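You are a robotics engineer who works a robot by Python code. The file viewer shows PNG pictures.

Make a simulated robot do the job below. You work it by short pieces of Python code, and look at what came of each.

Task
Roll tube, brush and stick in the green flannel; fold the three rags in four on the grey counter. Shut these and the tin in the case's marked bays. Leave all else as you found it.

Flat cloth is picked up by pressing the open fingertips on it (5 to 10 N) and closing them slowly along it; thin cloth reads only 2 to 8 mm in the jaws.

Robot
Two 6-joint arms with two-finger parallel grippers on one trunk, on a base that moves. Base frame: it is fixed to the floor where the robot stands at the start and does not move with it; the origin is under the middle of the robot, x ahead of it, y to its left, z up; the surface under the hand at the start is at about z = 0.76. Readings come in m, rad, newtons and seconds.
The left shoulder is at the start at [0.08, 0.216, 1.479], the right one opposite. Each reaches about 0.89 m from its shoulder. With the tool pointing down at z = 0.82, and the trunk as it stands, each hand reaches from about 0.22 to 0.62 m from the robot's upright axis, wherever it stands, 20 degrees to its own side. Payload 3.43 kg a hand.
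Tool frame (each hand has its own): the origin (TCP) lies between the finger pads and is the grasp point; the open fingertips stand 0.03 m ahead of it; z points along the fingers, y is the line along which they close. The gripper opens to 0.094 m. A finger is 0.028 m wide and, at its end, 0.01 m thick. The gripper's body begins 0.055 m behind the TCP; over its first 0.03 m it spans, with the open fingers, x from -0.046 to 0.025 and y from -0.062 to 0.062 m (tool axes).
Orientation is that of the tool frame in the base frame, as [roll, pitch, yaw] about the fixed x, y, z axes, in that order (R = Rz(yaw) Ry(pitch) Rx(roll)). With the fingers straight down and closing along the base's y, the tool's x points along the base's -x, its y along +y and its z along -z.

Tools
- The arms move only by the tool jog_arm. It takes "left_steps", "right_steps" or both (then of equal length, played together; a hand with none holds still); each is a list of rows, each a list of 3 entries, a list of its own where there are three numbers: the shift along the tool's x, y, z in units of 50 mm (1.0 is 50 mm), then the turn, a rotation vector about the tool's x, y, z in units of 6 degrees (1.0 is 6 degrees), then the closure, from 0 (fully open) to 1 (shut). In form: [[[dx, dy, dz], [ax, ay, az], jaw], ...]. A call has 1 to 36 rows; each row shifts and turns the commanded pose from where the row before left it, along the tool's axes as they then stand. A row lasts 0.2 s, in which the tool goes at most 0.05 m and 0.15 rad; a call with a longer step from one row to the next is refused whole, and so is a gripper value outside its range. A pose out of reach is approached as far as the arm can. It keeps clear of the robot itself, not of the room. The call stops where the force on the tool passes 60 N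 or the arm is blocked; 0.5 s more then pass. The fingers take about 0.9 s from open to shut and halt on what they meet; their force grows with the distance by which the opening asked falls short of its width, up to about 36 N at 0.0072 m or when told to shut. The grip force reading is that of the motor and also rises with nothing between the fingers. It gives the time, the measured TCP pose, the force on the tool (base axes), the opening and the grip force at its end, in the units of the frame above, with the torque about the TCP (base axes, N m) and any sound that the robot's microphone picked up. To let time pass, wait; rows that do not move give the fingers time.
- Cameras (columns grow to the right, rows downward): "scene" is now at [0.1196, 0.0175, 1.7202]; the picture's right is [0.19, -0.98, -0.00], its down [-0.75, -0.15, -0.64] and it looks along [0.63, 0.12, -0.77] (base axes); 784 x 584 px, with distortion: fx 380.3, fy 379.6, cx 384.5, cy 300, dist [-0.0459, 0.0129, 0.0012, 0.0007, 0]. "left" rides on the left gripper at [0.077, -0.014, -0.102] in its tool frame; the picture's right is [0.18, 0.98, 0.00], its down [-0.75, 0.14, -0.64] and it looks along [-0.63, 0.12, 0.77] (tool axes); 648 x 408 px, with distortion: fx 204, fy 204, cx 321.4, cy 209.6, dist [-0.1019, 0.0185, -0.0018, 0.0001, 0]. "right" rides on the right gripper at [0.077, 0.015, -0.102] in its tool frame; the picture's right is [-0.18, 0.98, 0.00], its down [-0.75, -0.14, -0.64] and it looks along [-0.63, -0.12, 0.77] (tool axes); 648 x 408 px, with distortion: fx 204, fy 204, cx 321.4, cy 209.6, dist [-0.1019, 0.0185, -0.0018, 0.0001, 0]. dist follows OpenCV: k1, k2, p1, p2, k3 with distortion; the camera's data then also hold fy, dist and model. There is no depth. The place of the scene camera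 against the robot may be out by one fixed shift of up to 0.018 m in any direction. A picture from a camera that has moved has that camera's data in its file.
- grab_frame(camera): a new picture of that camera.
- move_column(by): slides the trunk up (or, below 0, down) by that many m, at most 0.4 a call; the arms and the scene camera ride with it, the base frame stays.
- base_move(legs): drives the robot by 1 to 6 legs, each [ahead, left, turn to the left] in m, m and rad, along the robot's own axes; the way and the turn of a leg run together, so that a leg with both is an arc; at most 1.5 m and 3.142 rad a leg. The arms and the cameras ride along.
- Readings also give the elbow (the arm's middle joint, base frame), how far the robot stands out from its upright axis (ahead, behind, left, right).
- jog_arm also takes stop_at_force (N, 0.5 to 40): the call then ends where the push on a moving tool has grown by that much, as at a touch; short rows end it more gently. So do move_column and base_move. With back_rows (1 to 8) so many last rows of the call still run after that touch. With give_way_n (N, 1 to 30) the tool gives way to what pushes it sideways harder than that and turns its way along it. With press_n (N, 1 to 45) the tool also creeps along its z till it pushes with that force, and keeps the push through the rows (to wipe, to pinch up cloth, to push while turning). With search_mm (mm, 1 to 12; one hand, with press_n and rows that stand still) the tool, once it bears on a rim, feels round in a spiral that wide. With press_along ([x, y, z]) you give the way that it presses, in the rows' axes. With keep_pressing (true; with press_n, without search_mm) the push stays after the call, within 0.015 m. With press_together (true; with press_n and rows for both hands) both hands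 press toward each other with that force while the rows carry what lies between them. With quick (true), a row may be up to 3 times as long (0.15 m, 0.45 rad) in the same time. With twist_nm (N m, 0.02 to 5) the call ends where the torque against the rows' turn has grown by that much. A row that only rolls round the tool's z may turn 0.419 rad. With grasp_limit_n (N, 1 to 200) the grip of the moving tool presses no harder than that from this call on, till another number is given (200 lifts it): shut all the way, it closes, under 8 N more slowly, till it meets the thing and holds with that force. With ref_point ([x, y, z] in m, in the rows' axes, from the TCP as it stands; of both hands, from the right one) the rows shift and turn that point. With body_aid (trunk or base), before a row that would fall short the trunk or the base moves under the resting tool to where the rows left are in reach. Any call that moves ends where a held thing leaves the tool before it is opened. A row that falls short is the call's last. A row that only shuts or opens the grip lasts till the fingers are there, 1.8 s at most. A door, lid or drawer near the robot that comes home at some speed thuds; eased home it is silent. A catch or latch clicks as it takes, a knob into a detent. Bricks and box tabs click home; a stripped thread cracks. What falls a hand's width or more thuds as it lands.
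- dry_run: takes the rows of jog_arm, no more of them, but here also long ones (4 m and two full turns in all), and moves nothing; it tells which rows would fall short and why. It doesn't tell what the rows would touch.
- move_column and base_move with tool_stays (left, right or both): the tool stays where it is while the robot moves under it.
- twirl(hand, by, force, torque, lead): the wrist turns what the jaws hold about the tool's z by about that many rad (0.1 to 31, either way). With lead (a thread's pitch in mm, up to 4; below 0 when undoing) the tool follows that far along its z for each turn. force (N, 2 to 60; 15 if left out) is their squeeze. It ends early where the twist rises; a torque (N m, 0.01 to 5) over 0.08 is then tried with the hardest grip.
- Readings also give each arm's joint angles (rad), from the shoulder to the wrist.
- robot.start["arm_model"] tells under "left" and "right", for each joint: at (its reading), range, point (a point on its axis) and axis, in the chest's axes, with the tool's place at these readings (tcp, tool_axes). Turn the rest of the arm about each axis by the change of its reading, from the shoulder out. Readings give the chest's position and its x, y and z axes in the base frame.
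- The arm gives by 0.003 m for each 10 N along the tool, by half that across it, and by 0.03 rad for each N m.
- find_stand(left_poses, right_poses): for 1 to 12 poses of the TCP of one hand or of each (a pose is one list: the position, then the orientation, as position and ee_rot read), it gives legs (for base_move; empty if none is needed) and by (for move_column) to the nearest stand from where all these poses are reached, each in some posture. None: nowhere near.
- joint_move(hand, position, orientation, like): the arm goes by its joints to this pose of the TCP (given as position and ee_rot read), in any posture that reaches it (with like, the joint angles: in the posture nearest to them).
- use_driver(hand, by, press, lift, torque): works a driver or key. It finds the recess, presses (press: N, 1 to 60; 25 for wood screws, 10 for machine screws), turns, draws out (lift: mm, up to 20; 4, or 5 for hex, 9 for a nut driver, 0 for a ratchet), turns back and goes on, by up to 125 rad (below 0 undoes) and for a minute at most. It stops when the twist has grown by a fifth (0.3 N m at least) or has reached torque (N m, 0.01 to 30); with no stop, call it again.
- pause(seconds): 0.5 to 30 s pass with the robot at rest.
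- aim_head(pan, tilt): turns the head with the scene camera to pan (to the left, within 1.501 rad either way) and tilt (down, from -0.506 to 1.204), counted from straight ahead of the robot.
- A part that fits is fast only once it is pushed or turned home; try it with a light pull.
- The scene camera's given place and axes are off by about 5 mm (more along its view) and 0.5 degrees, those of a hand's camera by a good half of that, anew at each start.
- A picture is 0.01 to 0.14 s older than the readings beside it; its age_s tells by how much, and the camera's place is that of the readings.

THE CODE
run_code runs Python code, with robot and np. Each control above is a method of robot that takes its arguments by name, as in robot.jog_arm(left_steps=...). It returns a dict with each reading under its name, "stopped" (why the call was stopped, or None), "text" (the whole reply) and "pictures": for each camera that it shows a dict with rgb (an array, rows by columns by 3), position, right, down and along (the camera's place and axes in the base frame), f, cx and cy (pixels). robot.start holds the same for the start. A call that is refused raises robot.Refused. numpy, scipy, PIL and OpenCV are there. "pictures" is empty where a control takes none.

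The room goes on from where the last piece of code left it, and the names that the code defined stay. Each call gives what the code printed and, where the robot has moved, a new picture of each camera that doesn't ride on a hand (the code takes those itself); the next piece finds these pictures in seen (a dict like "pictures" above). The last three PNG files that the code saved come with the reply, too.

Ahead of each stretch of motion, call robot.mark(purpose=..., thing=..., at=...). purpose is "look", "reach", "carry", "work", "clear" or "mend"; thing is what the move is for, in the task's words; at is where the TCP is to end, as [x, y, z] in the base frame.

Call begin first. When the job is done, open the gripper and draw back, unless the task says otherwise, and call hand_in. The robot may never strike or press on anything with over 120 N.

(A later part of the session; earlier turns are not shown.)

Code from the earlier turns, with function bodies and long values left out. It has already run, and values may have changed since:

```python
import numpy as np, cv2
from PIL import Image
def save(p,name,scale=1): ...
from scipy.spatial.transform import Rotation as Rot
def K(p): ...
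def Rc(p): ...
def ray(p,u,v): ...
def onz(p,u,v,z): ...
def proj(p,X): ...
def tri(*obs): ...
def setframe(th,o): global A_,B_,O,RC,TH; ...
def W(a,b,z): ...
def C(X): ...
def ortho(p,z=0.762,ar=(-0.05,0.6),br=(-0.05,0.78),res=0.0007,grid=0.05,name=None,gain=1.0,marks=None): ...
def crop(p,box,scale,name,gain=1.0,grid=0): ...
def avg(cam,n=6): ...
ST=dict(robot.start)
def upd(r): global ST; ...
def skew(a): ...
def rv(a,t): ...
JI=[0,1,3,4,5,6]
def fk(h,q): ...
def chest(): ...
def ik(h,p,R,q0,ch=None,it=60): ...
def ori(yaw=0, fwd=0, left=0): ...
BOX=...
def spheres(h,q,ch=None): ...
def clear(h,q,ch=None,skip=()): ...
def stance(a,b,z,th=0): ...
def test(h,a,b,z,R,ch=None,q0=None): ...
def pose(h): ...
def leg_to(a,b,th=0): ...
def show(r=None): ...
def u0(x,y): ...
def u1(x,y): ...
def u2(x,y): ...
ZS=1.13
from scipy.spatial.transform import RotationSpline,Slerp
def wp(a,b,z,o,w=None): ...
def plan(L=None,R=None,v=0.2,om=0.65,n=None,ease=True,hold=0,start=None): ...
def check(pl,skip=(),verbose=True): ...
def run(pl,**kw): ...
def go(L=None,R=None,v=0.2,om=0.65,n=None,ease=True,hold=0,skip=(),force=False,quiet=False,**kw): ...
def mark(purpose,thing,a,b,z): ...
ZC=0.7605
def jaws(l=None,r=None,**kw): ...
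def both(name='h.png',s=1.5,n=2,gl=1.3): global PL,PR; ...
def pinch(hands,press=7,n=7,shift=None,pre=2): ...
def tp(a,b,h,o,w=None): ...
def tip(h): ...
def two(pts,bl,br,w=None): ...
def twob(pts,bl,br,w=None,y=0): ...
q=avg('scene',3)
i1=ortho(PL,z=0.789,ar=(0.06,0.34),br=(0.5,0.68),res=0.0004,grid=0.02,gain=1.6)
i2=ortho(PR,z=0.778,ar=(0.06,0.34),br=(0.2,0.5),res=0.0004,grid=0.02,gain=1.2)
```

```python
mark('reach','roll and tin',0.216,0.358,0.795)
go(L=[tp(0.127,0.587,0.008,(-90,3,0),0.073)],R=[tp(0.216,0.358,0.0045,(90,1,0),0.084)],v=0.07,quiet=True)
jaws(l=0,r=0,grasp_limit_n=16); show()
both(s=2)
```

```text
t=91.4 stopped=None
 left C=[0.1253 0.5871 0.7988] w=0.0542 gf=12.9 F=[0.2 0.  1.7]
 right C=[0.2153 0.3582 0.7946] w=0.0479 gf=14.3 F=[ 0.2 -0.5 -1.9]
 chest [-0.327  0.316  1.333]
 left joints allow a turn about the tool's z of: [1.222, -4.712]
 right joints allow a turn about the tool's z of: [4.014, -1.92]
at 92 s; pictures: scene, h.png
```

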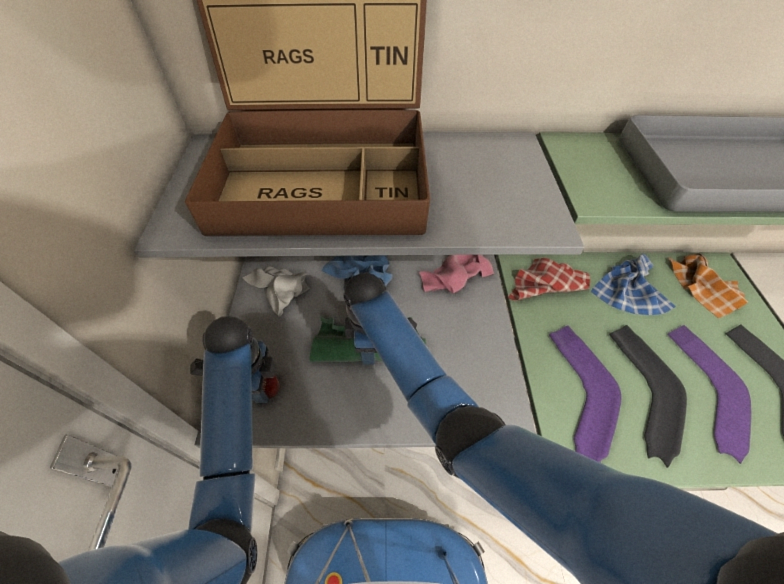

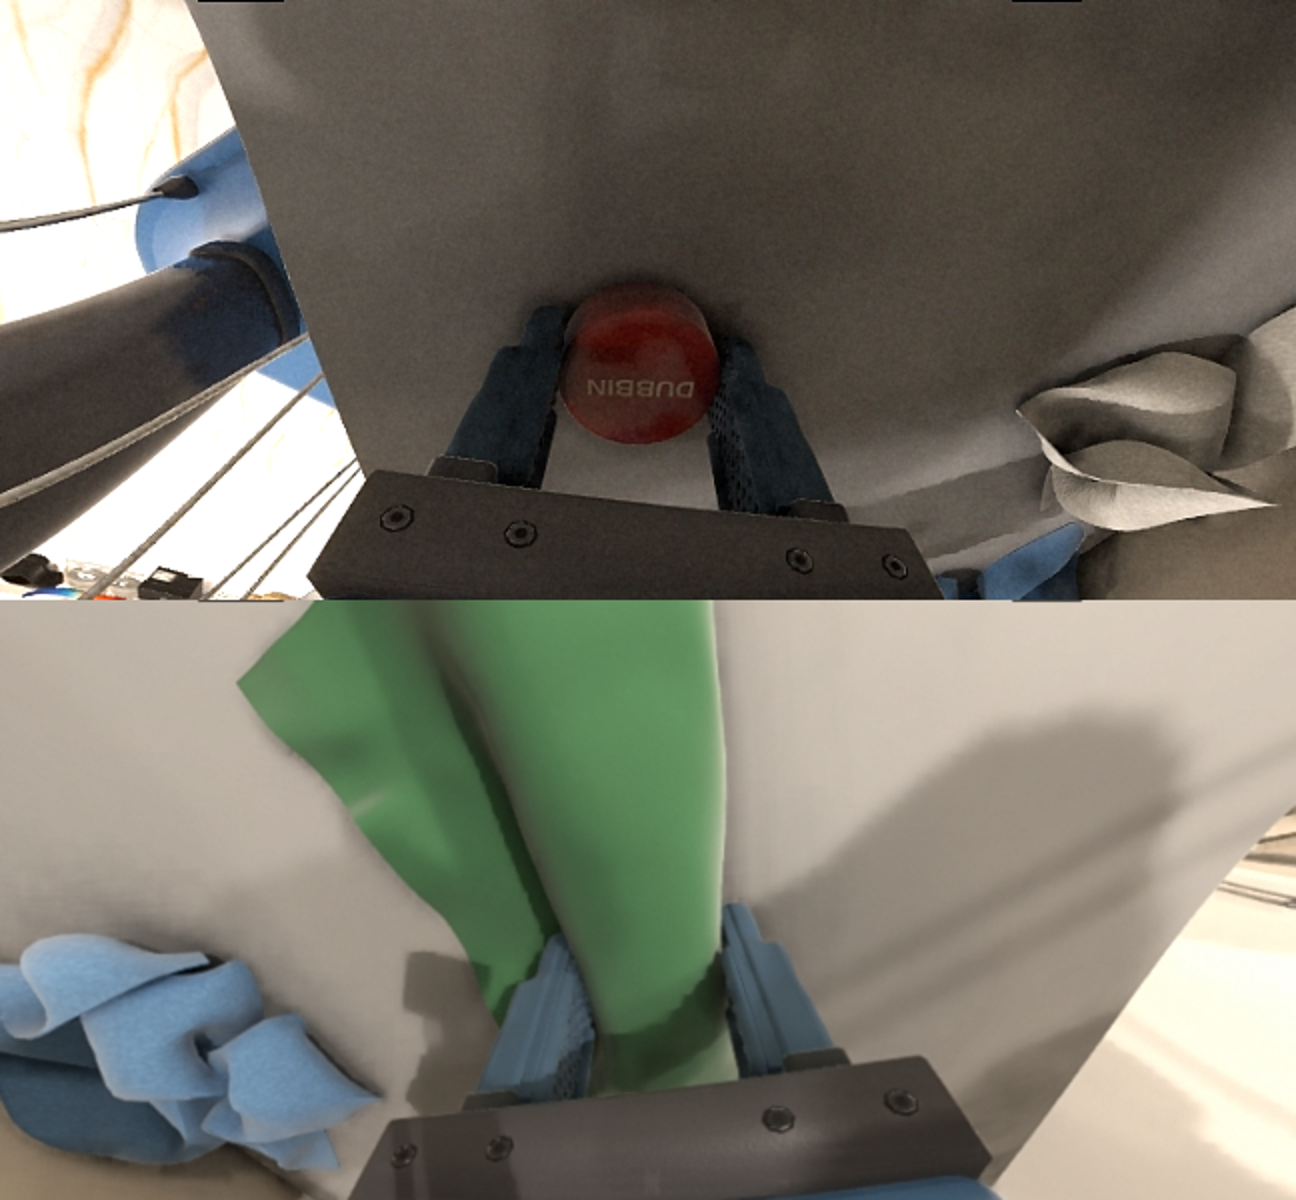

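```python
def testt(h,a,b,z,o,ch,skip=()):
    p,R,_=tp(a,b,z-ZC,o); q,e=ik(h,p,R,ST[h+'_joint angles'],ch,200)
    return ('ok ' if e<0.002 else 'NO %.3f'%e),clear(h,q,ch,skip),q[JI].round(2).tolist()
for sa,sb,th in [(-0.27,0.316,0),(-0.25,0.316,0),(-0.27,0.34,0)]:
    ch=stance(sa,sb,1.505,th);print(sa,sb)
    for h,a,b,z,o in [('right',0.44,0.42,1.155,(90,10,0)),('right',0.44,0.42,1.2,(90,12,0)),('right',0.385,0.42,1.205,(90,15,0)),('right',0.35,0.42,1.27,(90,30,0)),('right',0.22,0.4,1.28,(90,50,0)),('right',0.14,0.38,1.24,(90,50,0)),('right',0.12,0.38,1.12,(90,35,0)),
                      ('left',0.31,0.305,1.145,(-90,10,0)),('left',0.31,0.305,1.145,(-90,14,0)),('left',0.29,0.32,1.22,(-90,30,0)),('left',0.18,0.42,1.23,(-90,50,0)),('left',0.31,0.5,1.145,(-90,22,0))]:
        print('  ',h,a,b,z,o,testt(h,a,b,z,o,ch,('case',)))
```

```text
-0.27 0.316
   right 0.44 0.42 1.155 (90, 10, 0) ('ok ', (-0.007, 'body-lid'), [-0.5, 1.21, 0.41, -0.08, -1.46, -1.07])
   right 0.44 0.42 1.2 (90, 12, 0) ('ok ', (-0.003, 'body-lid'), [-0.5, 1.15, 0.66, -0.1, -1.62, -1.08])
   right 0.385 0.42 1.205 (90, 15, 0) ('ok ', (0.058, 'body-lid'), [-0.56, 0.91, 1.16, -0.14, -1.84, -1.07])
   right 0.35 0.42 1.27 (90, 30, 0) ('ok ', (0.123, 'body-lid'), [-0.65, 0.78, 1.59, -0.33, -1.91, -1.1])
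   right 0.22 0.4 1.28 (90, 50, 0) ('ok ', (0.182, 'body-shelf'), [-0.92, 0.4, 2.17, -0.69, -1.86, -1.1])
   right 0.14 0.38 1.24 (90, 50, 0) ('ok ', (0.199, 'body-shelf'), [-1.08, 0.18, 2.34, -0.79, -1.88, -1.0])
   right 0.12 0.38 1.12 (90, 35, 0) ('ok ', (0.123, 'body-shelf'), [-1.01, 0.06, 2.18, -0.53, -1.84, -0.81])
   left 0.31 0.305 1.145 (-90, 10, 0) ('NO 0.006', (0.089, 'body-shelf'), [-0.46, 0.59, 1.6, -0.09, -2.01, -1.16])
   left 0.31 0.305 1.145 (-90, 14, 0) ('ok ', (0.085, 'body-shelf'), [-0.47, 0.55, 1.66, -0.12, -1.98, -1.16])
   left 0.29 0.32 1.22 (-90, 30, 0) ('ok ', (0.123, 'upper-lwall'), [-0.53, 0.46, 2.01, -0.28, -2.0, -1.22])
   left 0.18 0.42 1.23 (-90, 50, 0) ('NO 0.021', (0.103, 'upper-handle'), [-0.53, -0.08, 2.57, -0.4, -1.72, -1.27])
   left 0.31 0.5 1.145 (-90, 22, 0) ('ok ', (0.074, 'body-shelf'), [-0.08, 0.34, 1.98, -0.03, -1.93, -1.51])
-0.25 0.316
   right 0.44 0.42 1.155 (90, 10, 0) ('ok ', (-0.007, 'body-lid'), [-0.51, 1.06, 0.71, -0.09, -1.61, -1.07])
   right 0.44 0.42 1.2 (90, 12, 0) ('ok ', (-0.003, 'body-lid'), [-0.52, 1.06, 0.85, -0.1, -1.72, -1.08])
   right 0.385 0.42 1.205 (90, 15, 0) ('ok ', (0.058, 'body-lid'), [-0.57, 0.86, 1.26, -0.15, -1.9, -1.06])
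   right 0.35 0.42 1.27 (90, 30, 0) ('ok ', (0.123, 'body-lid'), [-0.67, 0.74, 1.66, -0.34, -1.96, -1.1])
   right 0.22 0.4 1.28 (90, 50, 0) ('ok ', (0.182, 'body-shelf'), [-0.96, 0.37, 2.21, -0.72, -1.89, -1.1])
   right 0.14 0.38 1.24 (90, 50, 0) ('ok ', (0.199, 'body-shelf'), [-1.13, 0.16, 2.36, -0.83, -1.91, -0.98])
   right 0.12 0.38 1.12 (90, 35, 0) ('ok ', (0.123, 'body-shelf'), [-1.06, 0.03, 2.21, -0.55, -1.87, -0.77])
   left 0.31 0.305 1.145 (-90, 10, 0) ('NO 0.018', (0.089, 'body-shelf'), [-0.48, 0.54, 1.68, -0.09, -2.01, -1.14])
   left 0.31 0.305 1.145 (-90, 14, 0) ('NO 0.003', (0.085, 'body-shelf'), [-0.49, 0.5, 1.73, -0.13, -2.01, -1.15])
   left 0.29 0.32 1.22 (-90, 30, 0) ('NO 0.007', (0.123, 'upper-lwall'), [-0.55, 0.43, 2.08, -0.3, -2.01, -1.21])
   left 0.18 0.42 1.23 (-90, 50, 0) ('NO 0.042', (0.095, 'upper-handle'), [-0.58, -0.13, 2.57, -0.44, -1.73, -1.25])
   left 0.31 0.5 1.145 (-90, 22, 0) ('ok ', (0.074, 'body-shelf'), [-0.08, 0.29, 2.05, -0.03, -1.96, -1.51])
-0.27 0.34
   right 0.44 0.42 1.155 (90, 10, 0) ('ok ', (-0.007, 'body-lid'), [-0.46, 1.1, 0.62, -0.08, -1.57, -1.11])
   right 0.44 0.42 1.2 (90, 12, 0) ('ok ', (-0.003, 'body-lid'), [-0.47, 1.09, 0.79, -0.09, -1.69, -1.12])
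   right 0.385 0.42 1.205 (90, 15, 0) ('ok ', (0.058, 'body-lid'), [-0.52, 0.87, 1.23, -0.14, -1.88, -1.11])
   right 0.35 0.42 1.27 (90, 30, 0) ('ok ', (0.123, 'body-lid'), [-0.61, 0.75, 1.65, -0.31, -1.94, -1.14])
   right 0.22 0.4 1.28 (90, 50, 0) ('ok ', (0.182, 'body-shelf'), [-0.87, 0.36, 2.23, -0.66, -1.87, -1.14])
   right 0.14 0.38 1.24 (90, 50, 0) ('ok ', (0.199, 'body-shelf'), [-1.04, 0.13, 2.4, -0.77, -1.88, -1.03])
   right 0.12 0.38 1.12 (90, 35, 0) ('ok ', (0.123, 'body-shelf'), [-0.97, 0.01, 2.24, -0.51, -1.83, -0.84])
   left 0.31 0.305 1.145 (-90, 10, 0) ('ok ', (0.09, 'body-shelf'), [-0.5, 0.61, 1.55, -0.09, -2.01, -1.12])
   left 0.31 0.305 1.145 (-90, 14, 0) ('ok ', (0.085, 'body-shelf'), [-0.51, 0.57, 1.61, -0.13, -1.97, -1.12])
   left 0.29 0.32 1.22 (-90, 30, 0) ('ok ', (0.099, 'upper-lwall'), [-0.58, 0.49, 1.97, -0.3, -1.98, -1.18])
   left 0.18 0.42 1.23 (-90, 50, 0) ('NO 0.004', (0.091, 'upper-handle'), [-0.62, -0.04, 2.57, -0.47, -1.74, -1.23])
   left 0.31 0.5 1.145 (-90, 22, 0) ('ok ', (0.074, 'body-shelf'), [-0.13, 0.34, 1.97, -0.05, -1.93, -1.47])
at 92 s; pictures: none, as the robot has not moved
```

```python
mark('carry','roll and tin',0.08,0.36,0.88)
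go(L=[tp(0.125,0.586,0.025,(-90,4,0)),tp(0.11,0.58,0.05,(-90,12,0)),tp(0.09,0.57,0.07,(-90,22,0))],
   R=[tp(0.212,0.358,0.028,(90,3,0)),tp(0.17,0.355,0.07,(90,14,0)),tp(0.10,0.35,0.11,(90,25,0))],v=0.12,om=0.5)
both(s=2);q=avg('scene',3);crop(q,(270,300,470,440),6,'c1.png',1.6,10)
```

```text
left rows 9 ikerr 0.0001@9 clear (0.023, 'cam-lwall', 0) dq 0.07 qend [ 0.15 -0.26  2.18  0.06 -1.54 -1.71]
right rows 9 ikerr 0.0000@3 clear (0.027, 'fore-shelf', 3) dq 0.16 qend [-0.78  0.04  2.   -0.31 -1.72 -0.88]
arm-arm (0.125, 'body', 'body', 9)
t=93.2 stopped=stopped in row 5 (right hand): the held thing left the tool; the commanded pose is now the measured one
 left C=[0.1056 0.5804 0.8385] w=0.0542 gf=13.7 F=[0.  1.4 0. ]
 right C=[0.1647 0.3556 0.8581] w=0.0251 gf=0.1 F=[-1.4  0.  -4.2]
 chest [-0.327  0.317  1.333]
 left joints allow a turn about the tool's z of: [1.222, -4.712]
 right joints allow a turn about the tool's z of: [3.84, -1.92]
 stopped in row 5 (right hand): the held thing left the tool; the commanded pose is now the measured one
at 94 s; pictures: scene, h.png, c1.png
```

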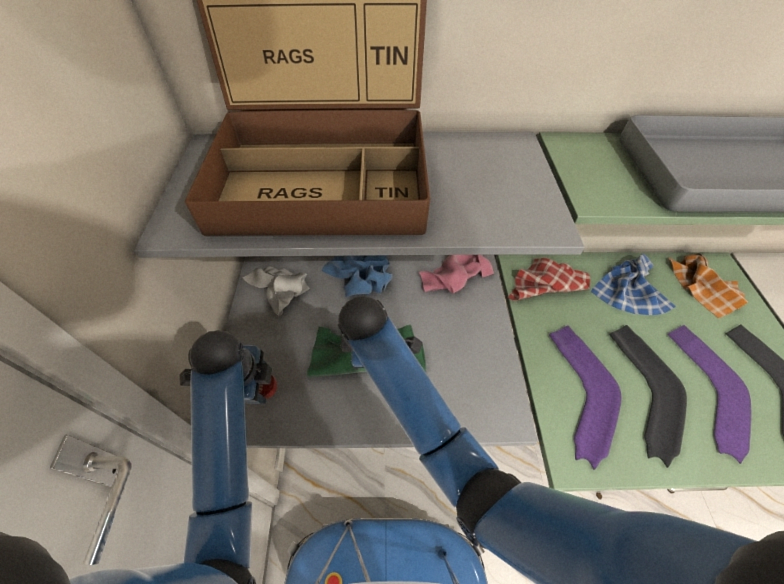

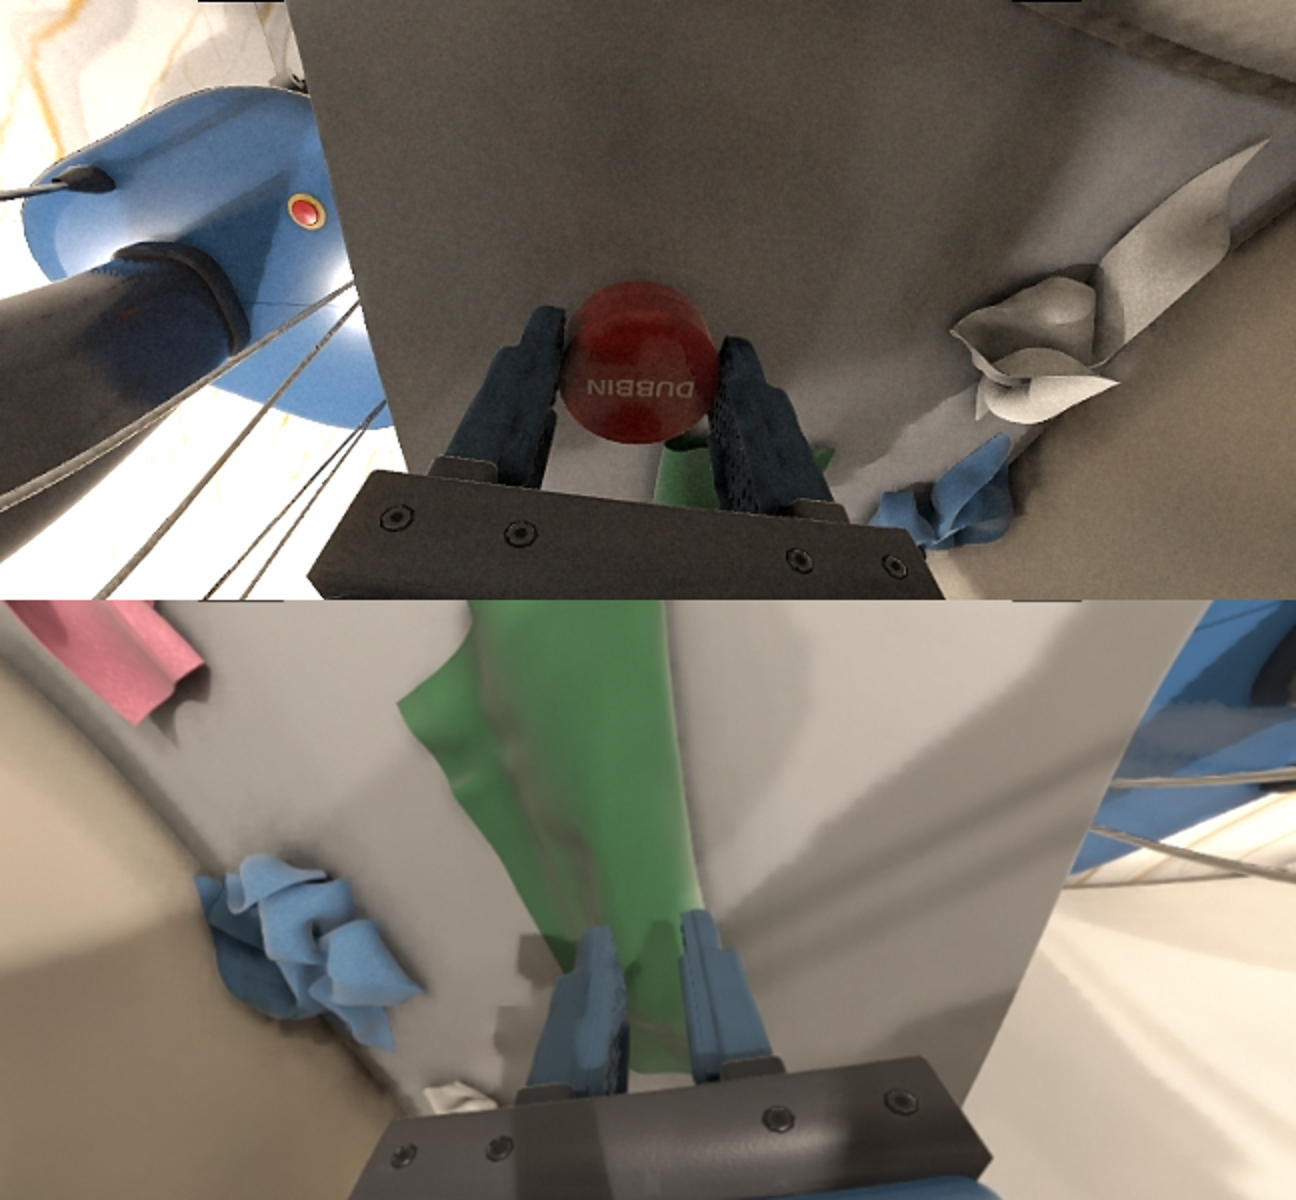

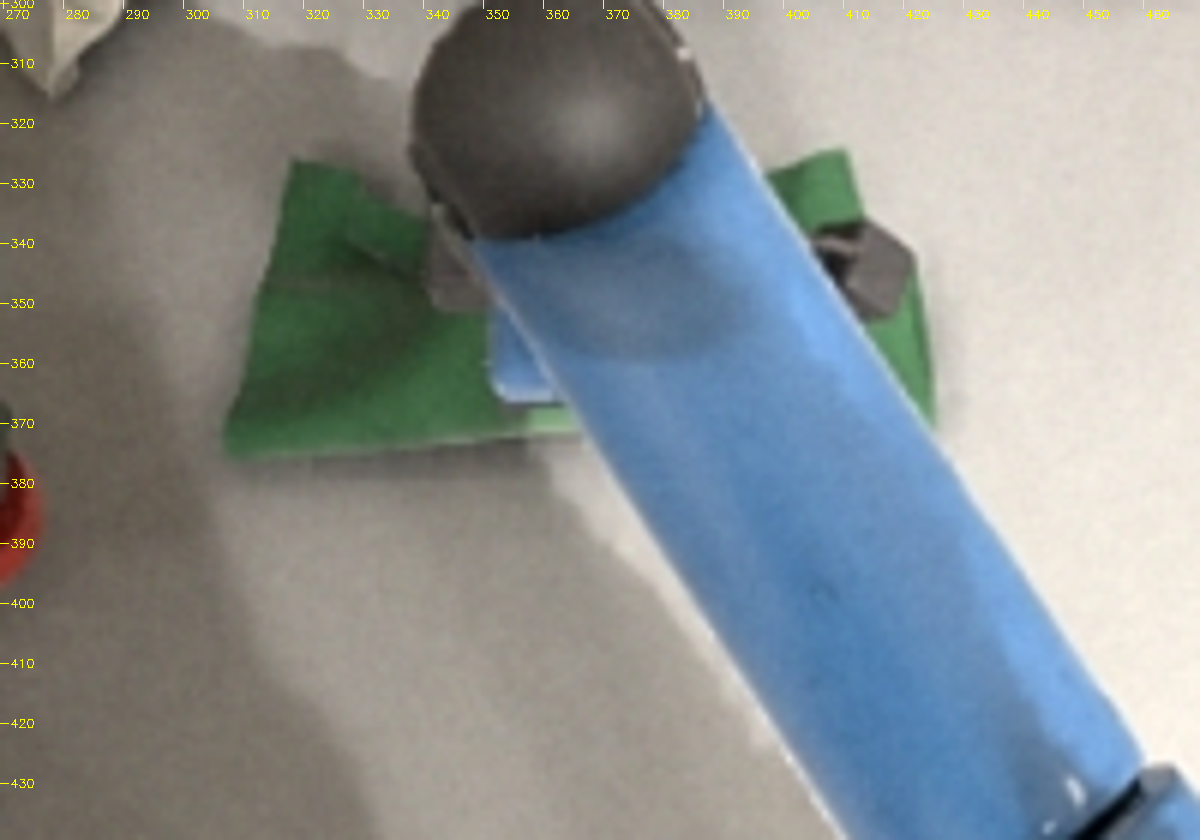

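```python
both(s=2,n=3);q=avg('scene',4)
i1=ortho(PR,z=0.776,ar=(0.1,0.34),br=(0.18,0.54),res=0.0004,grid=0.02,gain=1.3);i2=ortho(q,z=0.776,ar=(0.1,0.34),br=(0.18,0.54),res=0.0004,grid=0.02,gain=1.6)
Image.fromarray(np.vstack([i1,i2])).save('o1.png')
crop(PL,(300,190,440,270),8,'c2.png',2.5)
print(tip('right'))
```

```text
[0.1718 0.3555 0.0684]
at 94 s; pictures: h.png, o1.png, c2.png
```

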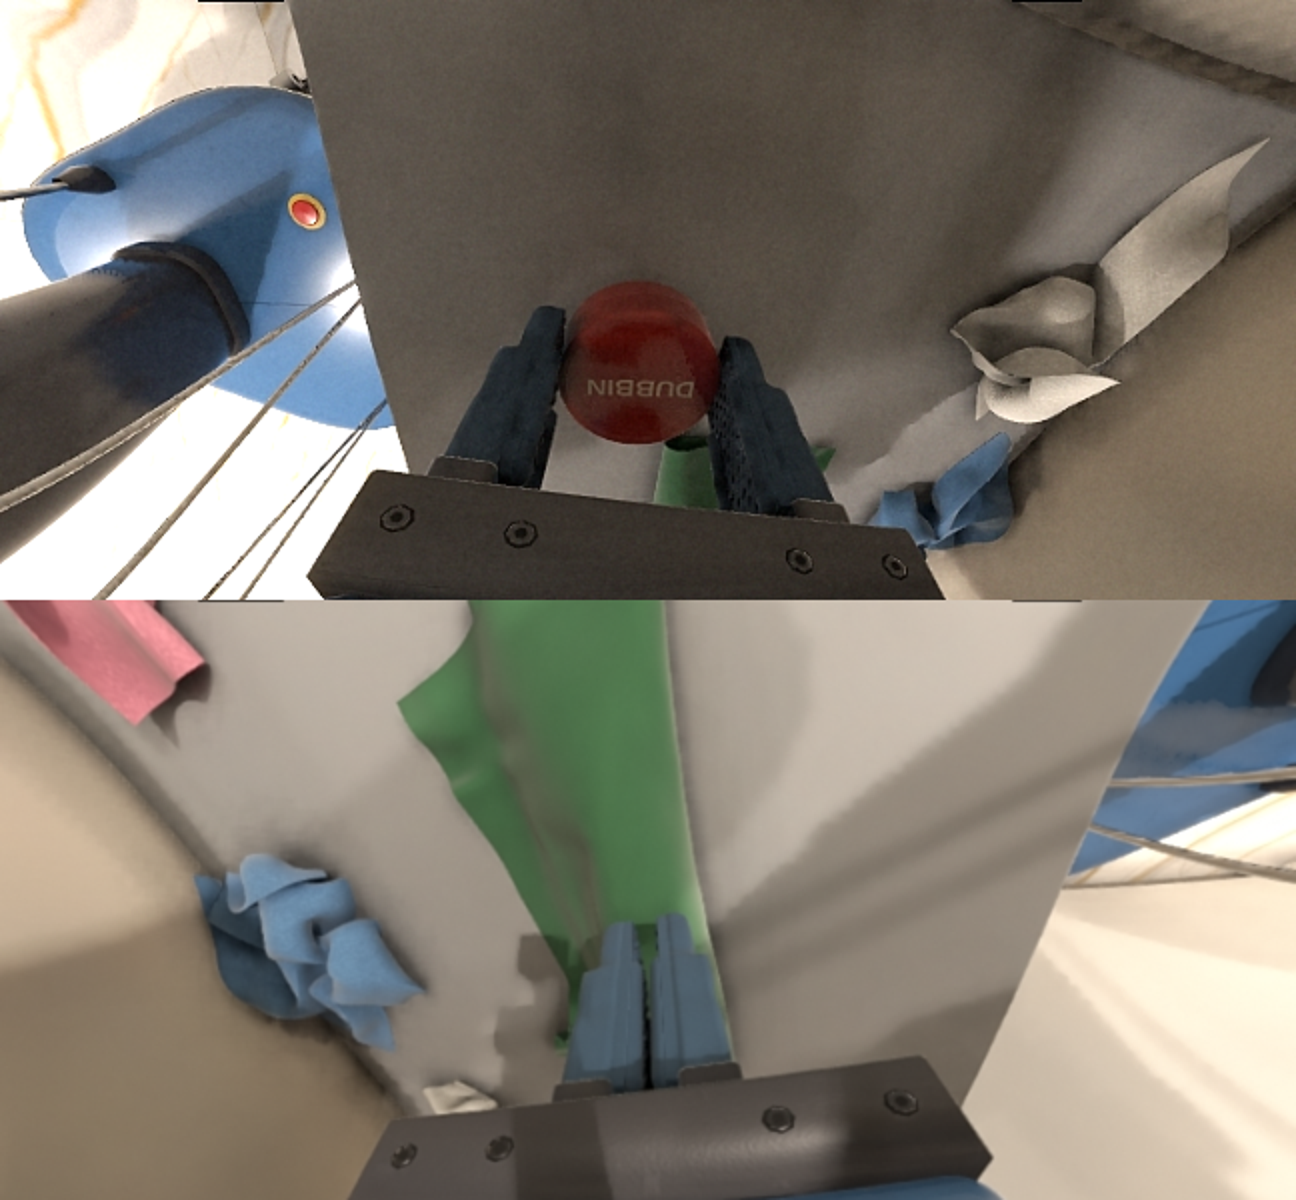

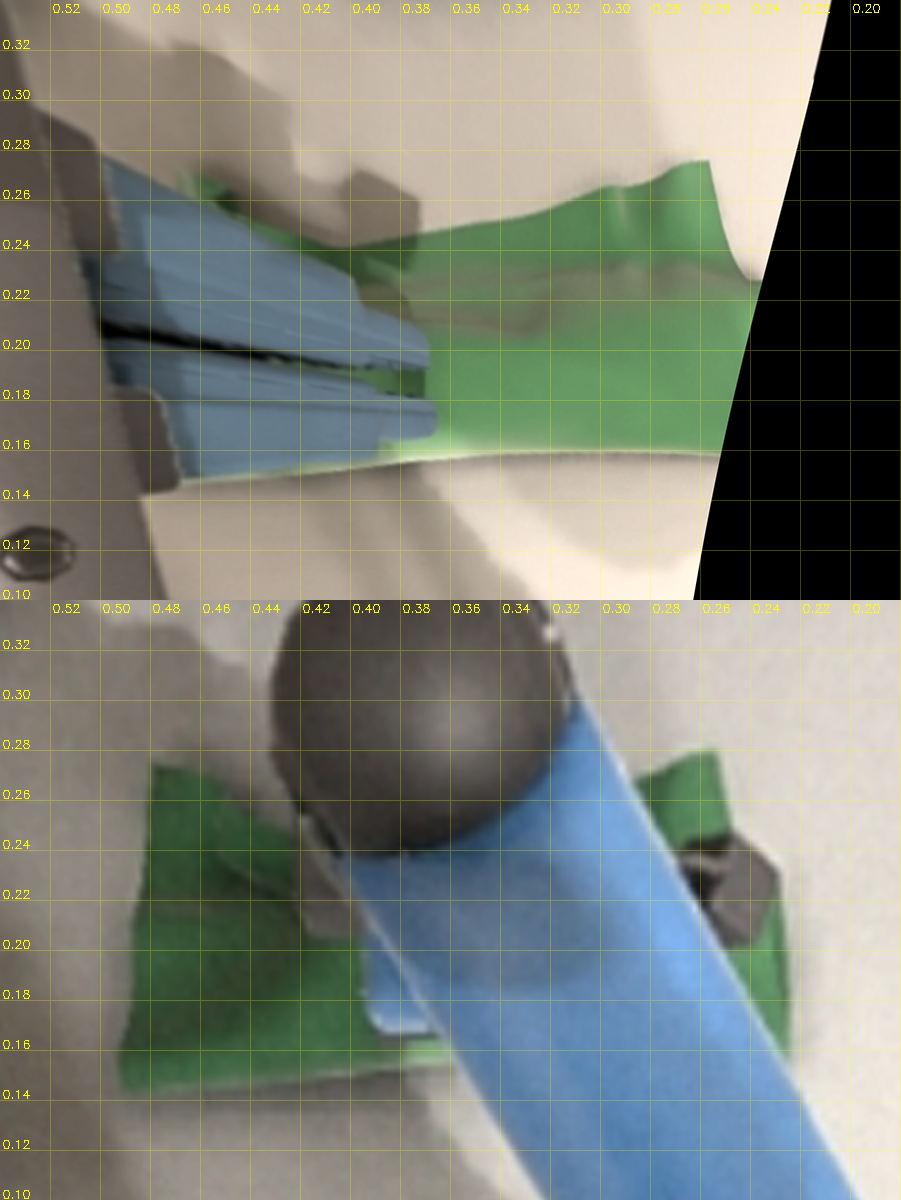

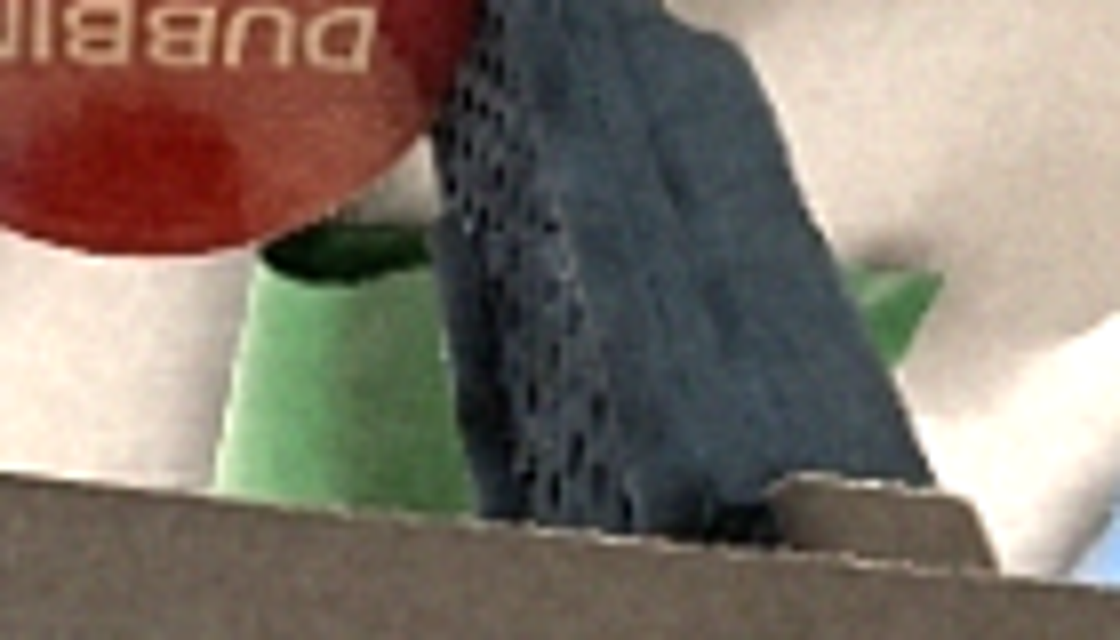

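```python
mark('carry','tin',0.305,0.305,1.17)
r=upd(robot.move_column(by=0.172,tool_stays='right')); show()
def tz(a,b,z,o,w=None): return tp(a,b,z-ZC,o,w)
pl=plan(L=[tz(0.14,0.53,1.12,(-90,38,0)),tz(0.185,0.43,1.225,(-90,50,0)),tz(0.275,0.335,1.235,(-90,30,0)),tz(0.31,0.305,1.20,(-90,14,0))],
        R=[tp(0.172,0.34,0.068,(90,14,0),0.03),tp(0.175,0.30,0.066,(90,13,0),0.07),tp(0.18,0.275,0.062,(90,12,0),0.088),tp(0.182,0.272,0.058,(90,11,0),0.09)],v=0.2,om=0.6)
print(check(pl))
```

```text
t=97.2 stopped=None
 left C=[0.1049 0.5803 1.0101] w=0.0542 gf=13.3 F=[-0.2  0.9 -0.9]
 right C=[0.1641 0.3554 0.858 ] w=0.0000 gf=1.9 F=[-0.1  0.4 -1.8]
 chest [-0.327  0.317  1.505]
left rows 15 ikerr 0.0001@10 clear (0.03, 'cam-lwall', 0) dq 0.18 qend [-0.43  0.75  1.47 -0.11 -1.99 -1.2 ]
right rows 15 ikerr 0.0001@10 clear (0.037, 'fore-shelf', 14) dq 0.03 qend [-0.42  0.24  1.09 -0.08 -1.15 -1.12]
arm-arm (0.134, 'body', 'fore', 0)
True
at 97 s; pictures: scene
```

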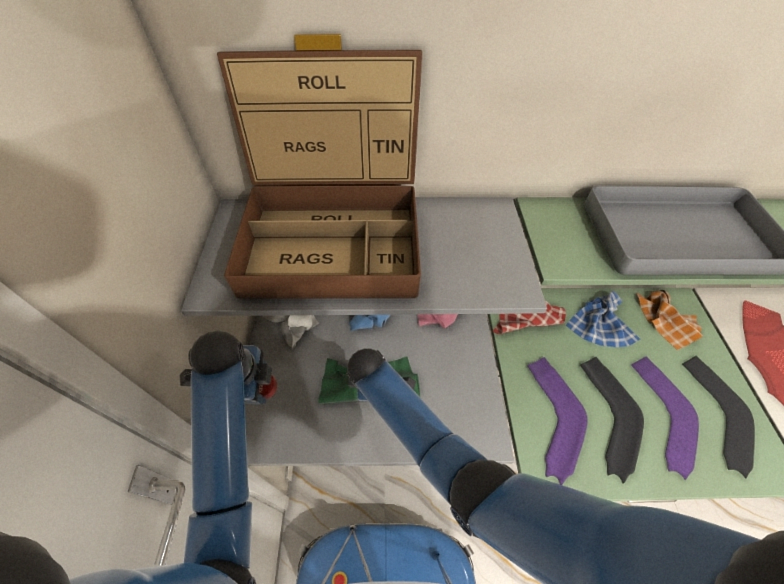

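```python
go(L=[tz(0.14,0.53,1.125,(-90,38,0)),tz(0.188,0.43,1.24,(-90,52,0)),tz(0.28,0.335,1.25,(-90,31,0)),tz(0.312,0.305,1.20,(-90,15,0))],
   R=[tp(0.172,0.34,0.068,(90,14,0),0.03),tp(0.175,0.30,0.066,(90,13,0),0.07),tp(0.18,0.275,0.062,(90,12,0),0.088),tp(0.182,0.272,0.058,(90,11,0),0.09)],v=0.2,om=0.6)
both(s=2)
ortho(PL,z=1.135,ar=(0.2,0.5),br=(0.22,0.46),res=0.0004,grid=0.02,gain=1.3,name='o1.png')
```

```text
left rows 15 ikerr 0.0001@10 clear (0.03, 'cam-lwall', 0) dq 0.19 qend [-0.43  0.75  1.47 -0.12 -1.98 -1.2 ]
right rows 15 ikerr 0.0001@10 clear (0.037, 'fore-shelf', 14) dq 0.03 qend [-0.42  0.24  1.09 -0.08 -1.15 -1.12]
arm-arm (0.134, 'body', 'fore', 0)
t=100.8 stopped=None
 left C=[0.3035 0.3053 1.2298] w=0.0542 gf=13.0 F=[-0.7  0.6  0.7]
 right C=[0.1764 0.2713 0.8478] w=0.0907 gf=0.0 F=[-3.7  1.8 -1.4]
 chest [-0.327  0.317  1.504]
 left joints allow a turn about the tool's z of: [1.745, -4.189]
 right joints allow a turn about the tool's z of: [4.014, -1.745]
at 101 s; pictures: scene, h.png, o1.png
```

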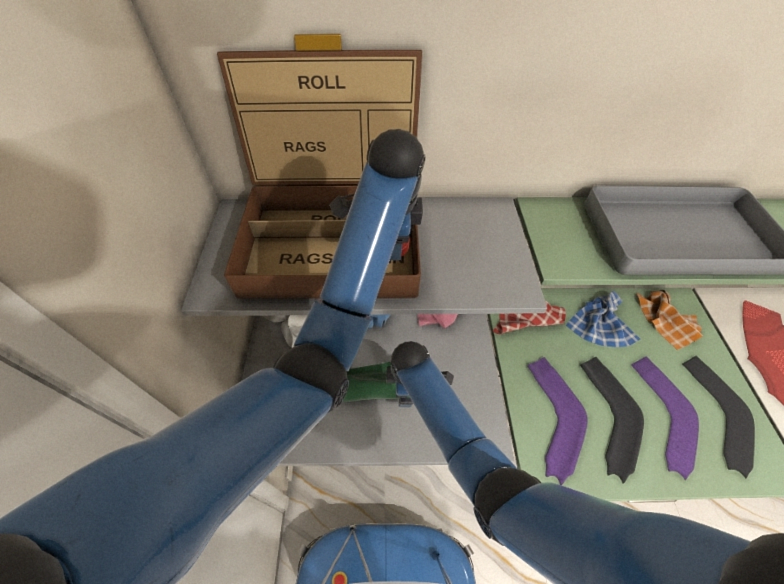

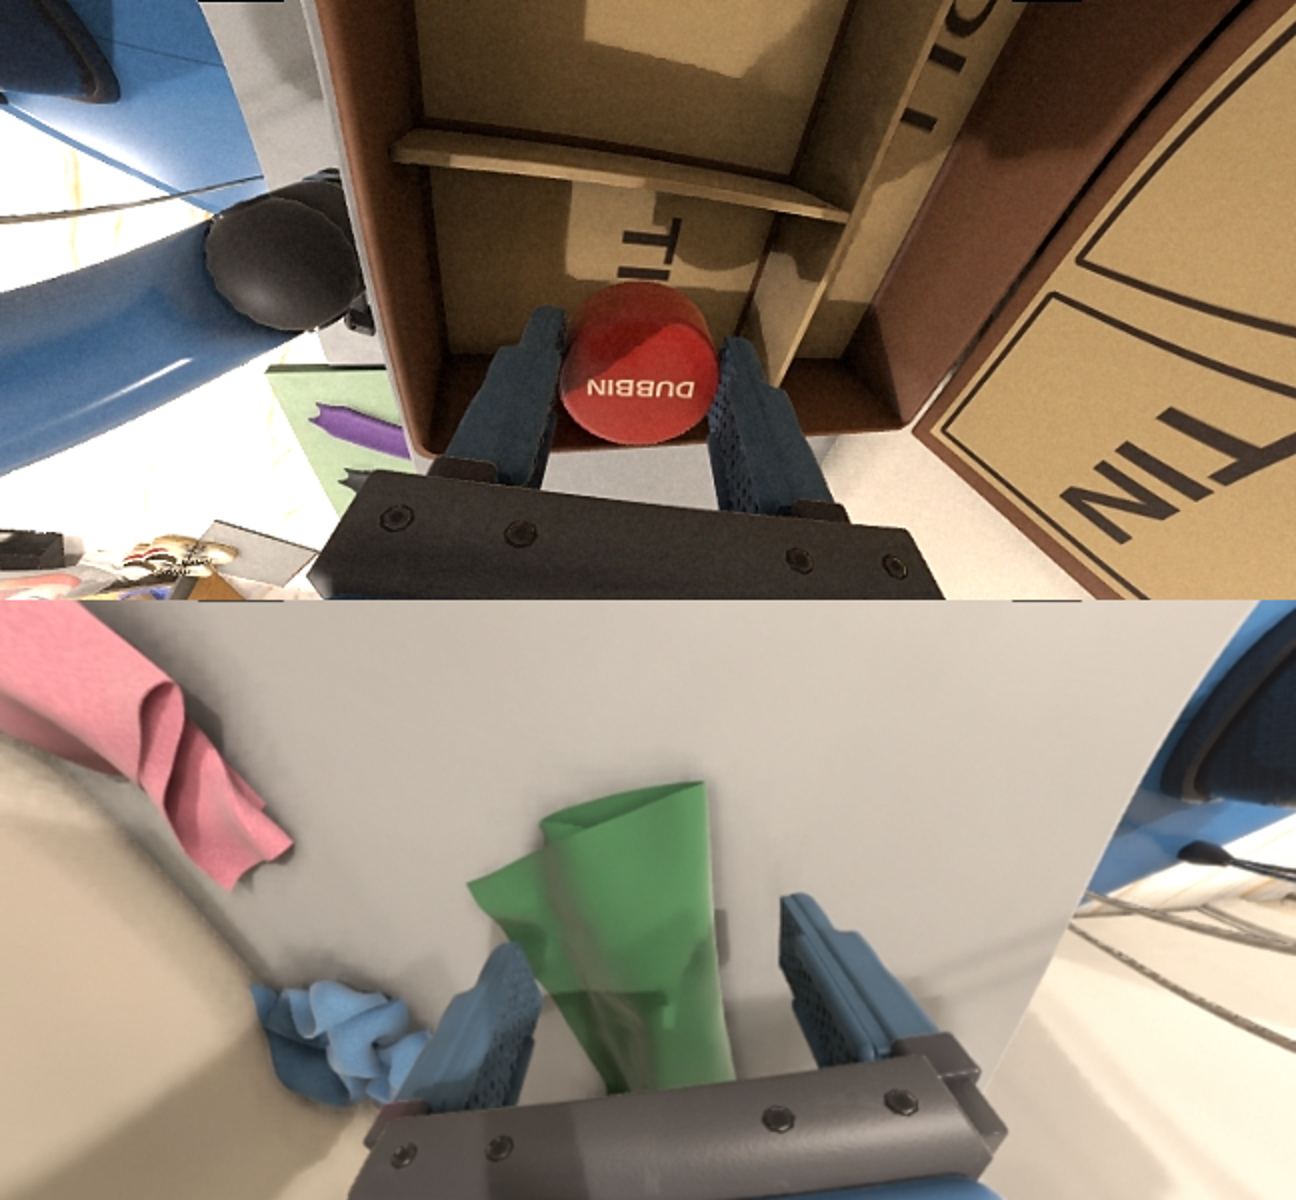

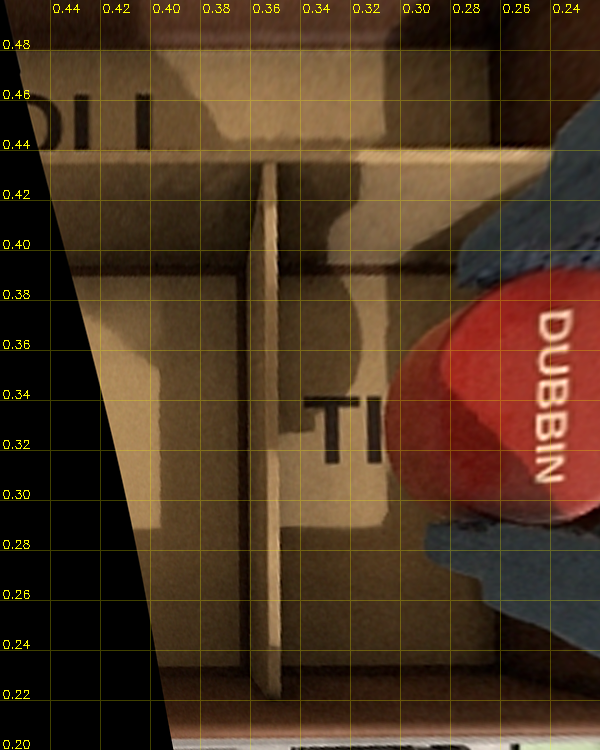

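```python
mark('carry','tin',0.31,0.308,1.173)
go(L=[tz(0.312,0.308,1.156,(-90,6,0))],v=0.09,skip=('case',),quiet=True)
go(L=[tz(0.312,0.308,1.138,(-90,4,0))],v=0.03,ease=False,skip=('case',),stop_at_force=5); print(tip('left')[2]+ZC)
```

```text
left rows 3 ikerr 0.0001@3 clear (0.089, 'body-shelf', 3) dq 0.02 qend [-0.39  0.79  1.21 -0.03 -1.93 -1.19]
arm-arm (0.16, 'body', 'fore', 3)
t=103.4 stopped=stopped in row 3 (left hand): the force on the tool changed by as much as was asked; the commanded pose now lies on the row's line, as far along as the tool got
 left C=[0.31   0.308  1.1745] w=0.0543 gf=13.8 F=[0.4 1.8 1.5]
 right C=[0.1765 0.2713 0.8479] w=0.0907 gf=0.0 F=[-1.5  0.7 -2.7]
 chest [-0.327  0.316  1.504]
 left joints allow a turn about the tool's z of: [1.745, -4.189]
 stopped in row 3 (left hand): the force on the tool changed by as much as was asked; the commanded pose now lies on the row's line, as far along as the tool got
1.1446
at 103 s; pictures: scene
```

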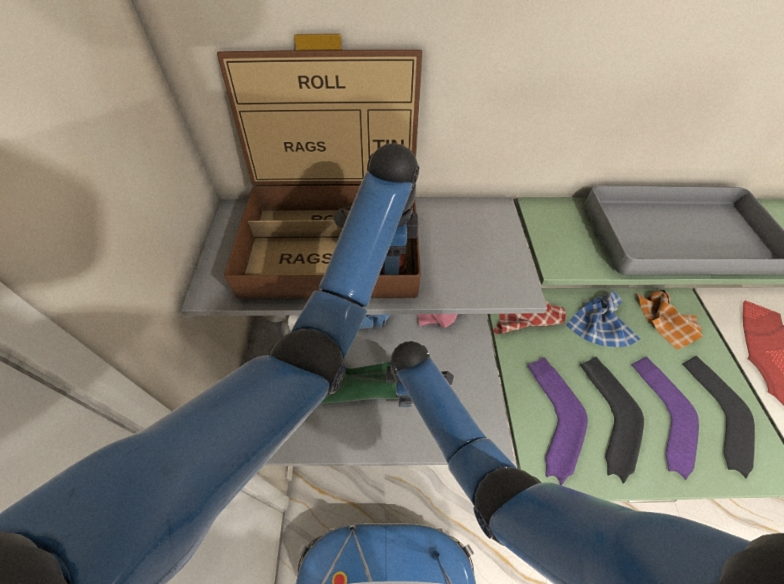

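```python
ZF=1.136
del BOX['case']
BOX.update({'cfront':([0.224,0.25,ZS],[0.232,0.612,1.204]),'cback':([0.479,0.25,ZS],[0.486,0.612,1.204]),'cright':([0.224,0.25,ZS],[0.486,0.259,1.204]),'cleft':([0.224,0.604,ZS],[0.486,0.612,1.204]),
 'cdiv':([0.391,0.25,ZS],[0.397,0.612,1.183]),'cdiv2':([0.224,0.356,ZS],[0.397,0.362,1.183]),'lid':([0.49,0.25,1.2],[0.53,0.612,1.49])})
def fingers(p,R,w):
    out=[]
    for s in(-1,1):
        for x in(-0.009,0.009):
            out.append((p+R@[x,s*(w/2+0.0055),0.0245],0.0055))
            for z in(0.002,-0.015,-0.032,-0.048): out.append((p+R@[x,s*(w/2+0.008),z],0.008))
    return out
def fcheck(pl,wmin={}):
    for h,d in pl.items():
        best=(9,)
        for i in range(len(d['P'])-1):
          for f in(0.5,1):
            p=d['P'][i]*(1-f)+d['P'][i+1]*f; R=Slerp([0,1],Rot.from_matrix(d['R'][i:i+2]))(f).as_matrix()
            for c,r in fingers(p,R,max(d['J'][i+1],wmin.get(h,0))):
                c=C(c)
                for k,(lo,hi) in BOX.items():
                    if k=='counter': continue
                    x=np.linalg.norm(np.maximum(0,np.maximum(np.array(lo)-c,c-np.array(hi))))-r
                    if x<best[0]: best=(round(float(x),4),k,i)
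        print(h,'fingers',best)
mark('clear','tin',0.3,0.31,1.25)
jaws(l=0.068)
pl=plan(L=[tz(0.312,0.308,1.195,(-90,14,0)),tz(0.28,0.335,1.255,(-90,32,0)),tz(0.18,0.42,1.245,(-90,52,0)),tz(0.13,0.46,1.12,(-90,37,0),0.08),tz(0.13,0.455,0.93,(-90,18,0),0.088),tp(0.178,0.447,0.058,(-90,11,0),0.09)],v=0.22,om=0.65)
ok=check(pl);fcheck(pl)
```

```text
left rows 20 ikerr 0.0001@7 clear (0.026, 'body-cright', 0) dq 0.20 qend [-0.22  0.14  1.22 -0.05 -1.18 -1.34]
arm-arm (0.08, 'body', 'body', 20)
left fingers (0.0205, 'shelf', 0)
at 104 s; pictures: scene
```

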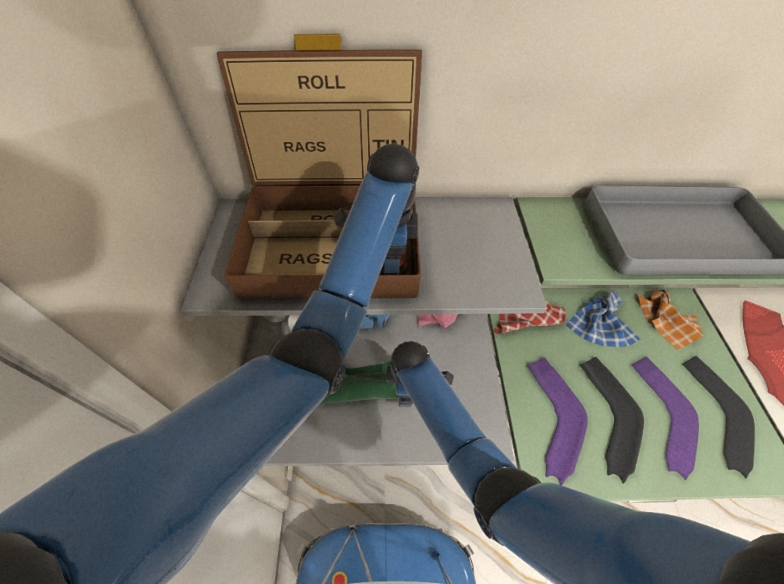

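```python
mark('reach','roll',0.172,0.447,0.848)
run(pl);show()
both(s=2,n=3);q=avg('scene',4)
i1=ortho(PL,z=0.774,ar=(0.1,0.32),br=(0.36,0.54),res=0.0003,grid=0.02,gain=1.7);i2=ortho(PR,z=0.774,ar=(0.1,0.32),br=(0.18,0.36),res=0.0003,grid=0.02,gain=1.3)
Image.fromarray(np.hstack([i1,i2])).save('o1.png')
a=crop(PL,(240,60,420,240),3.5,None,2.2);b=crop(PR,(220,60,400,240),3.5,None,1.3);Image.fromarray(np.hstack([a,b])).save('c2.png')
```

```text
t=108.6 stopped=None
 left C=[0.1733 0.4483 0.8477] w=0.0883 gf=0.0 F=[-1.2  1.4  3.2]
 right C=[0.1763 0.2713 0.8479] w=0.0907 gf=0.0 F=[-0.9 -0.7 -1.1]
 chest [-0.328  0.317  1.504]
 left joints allow a turn about the tool's z of: [1.571, -4.363]
at 109 s; pictures: scene, h.png, o1.png, c2.png
```

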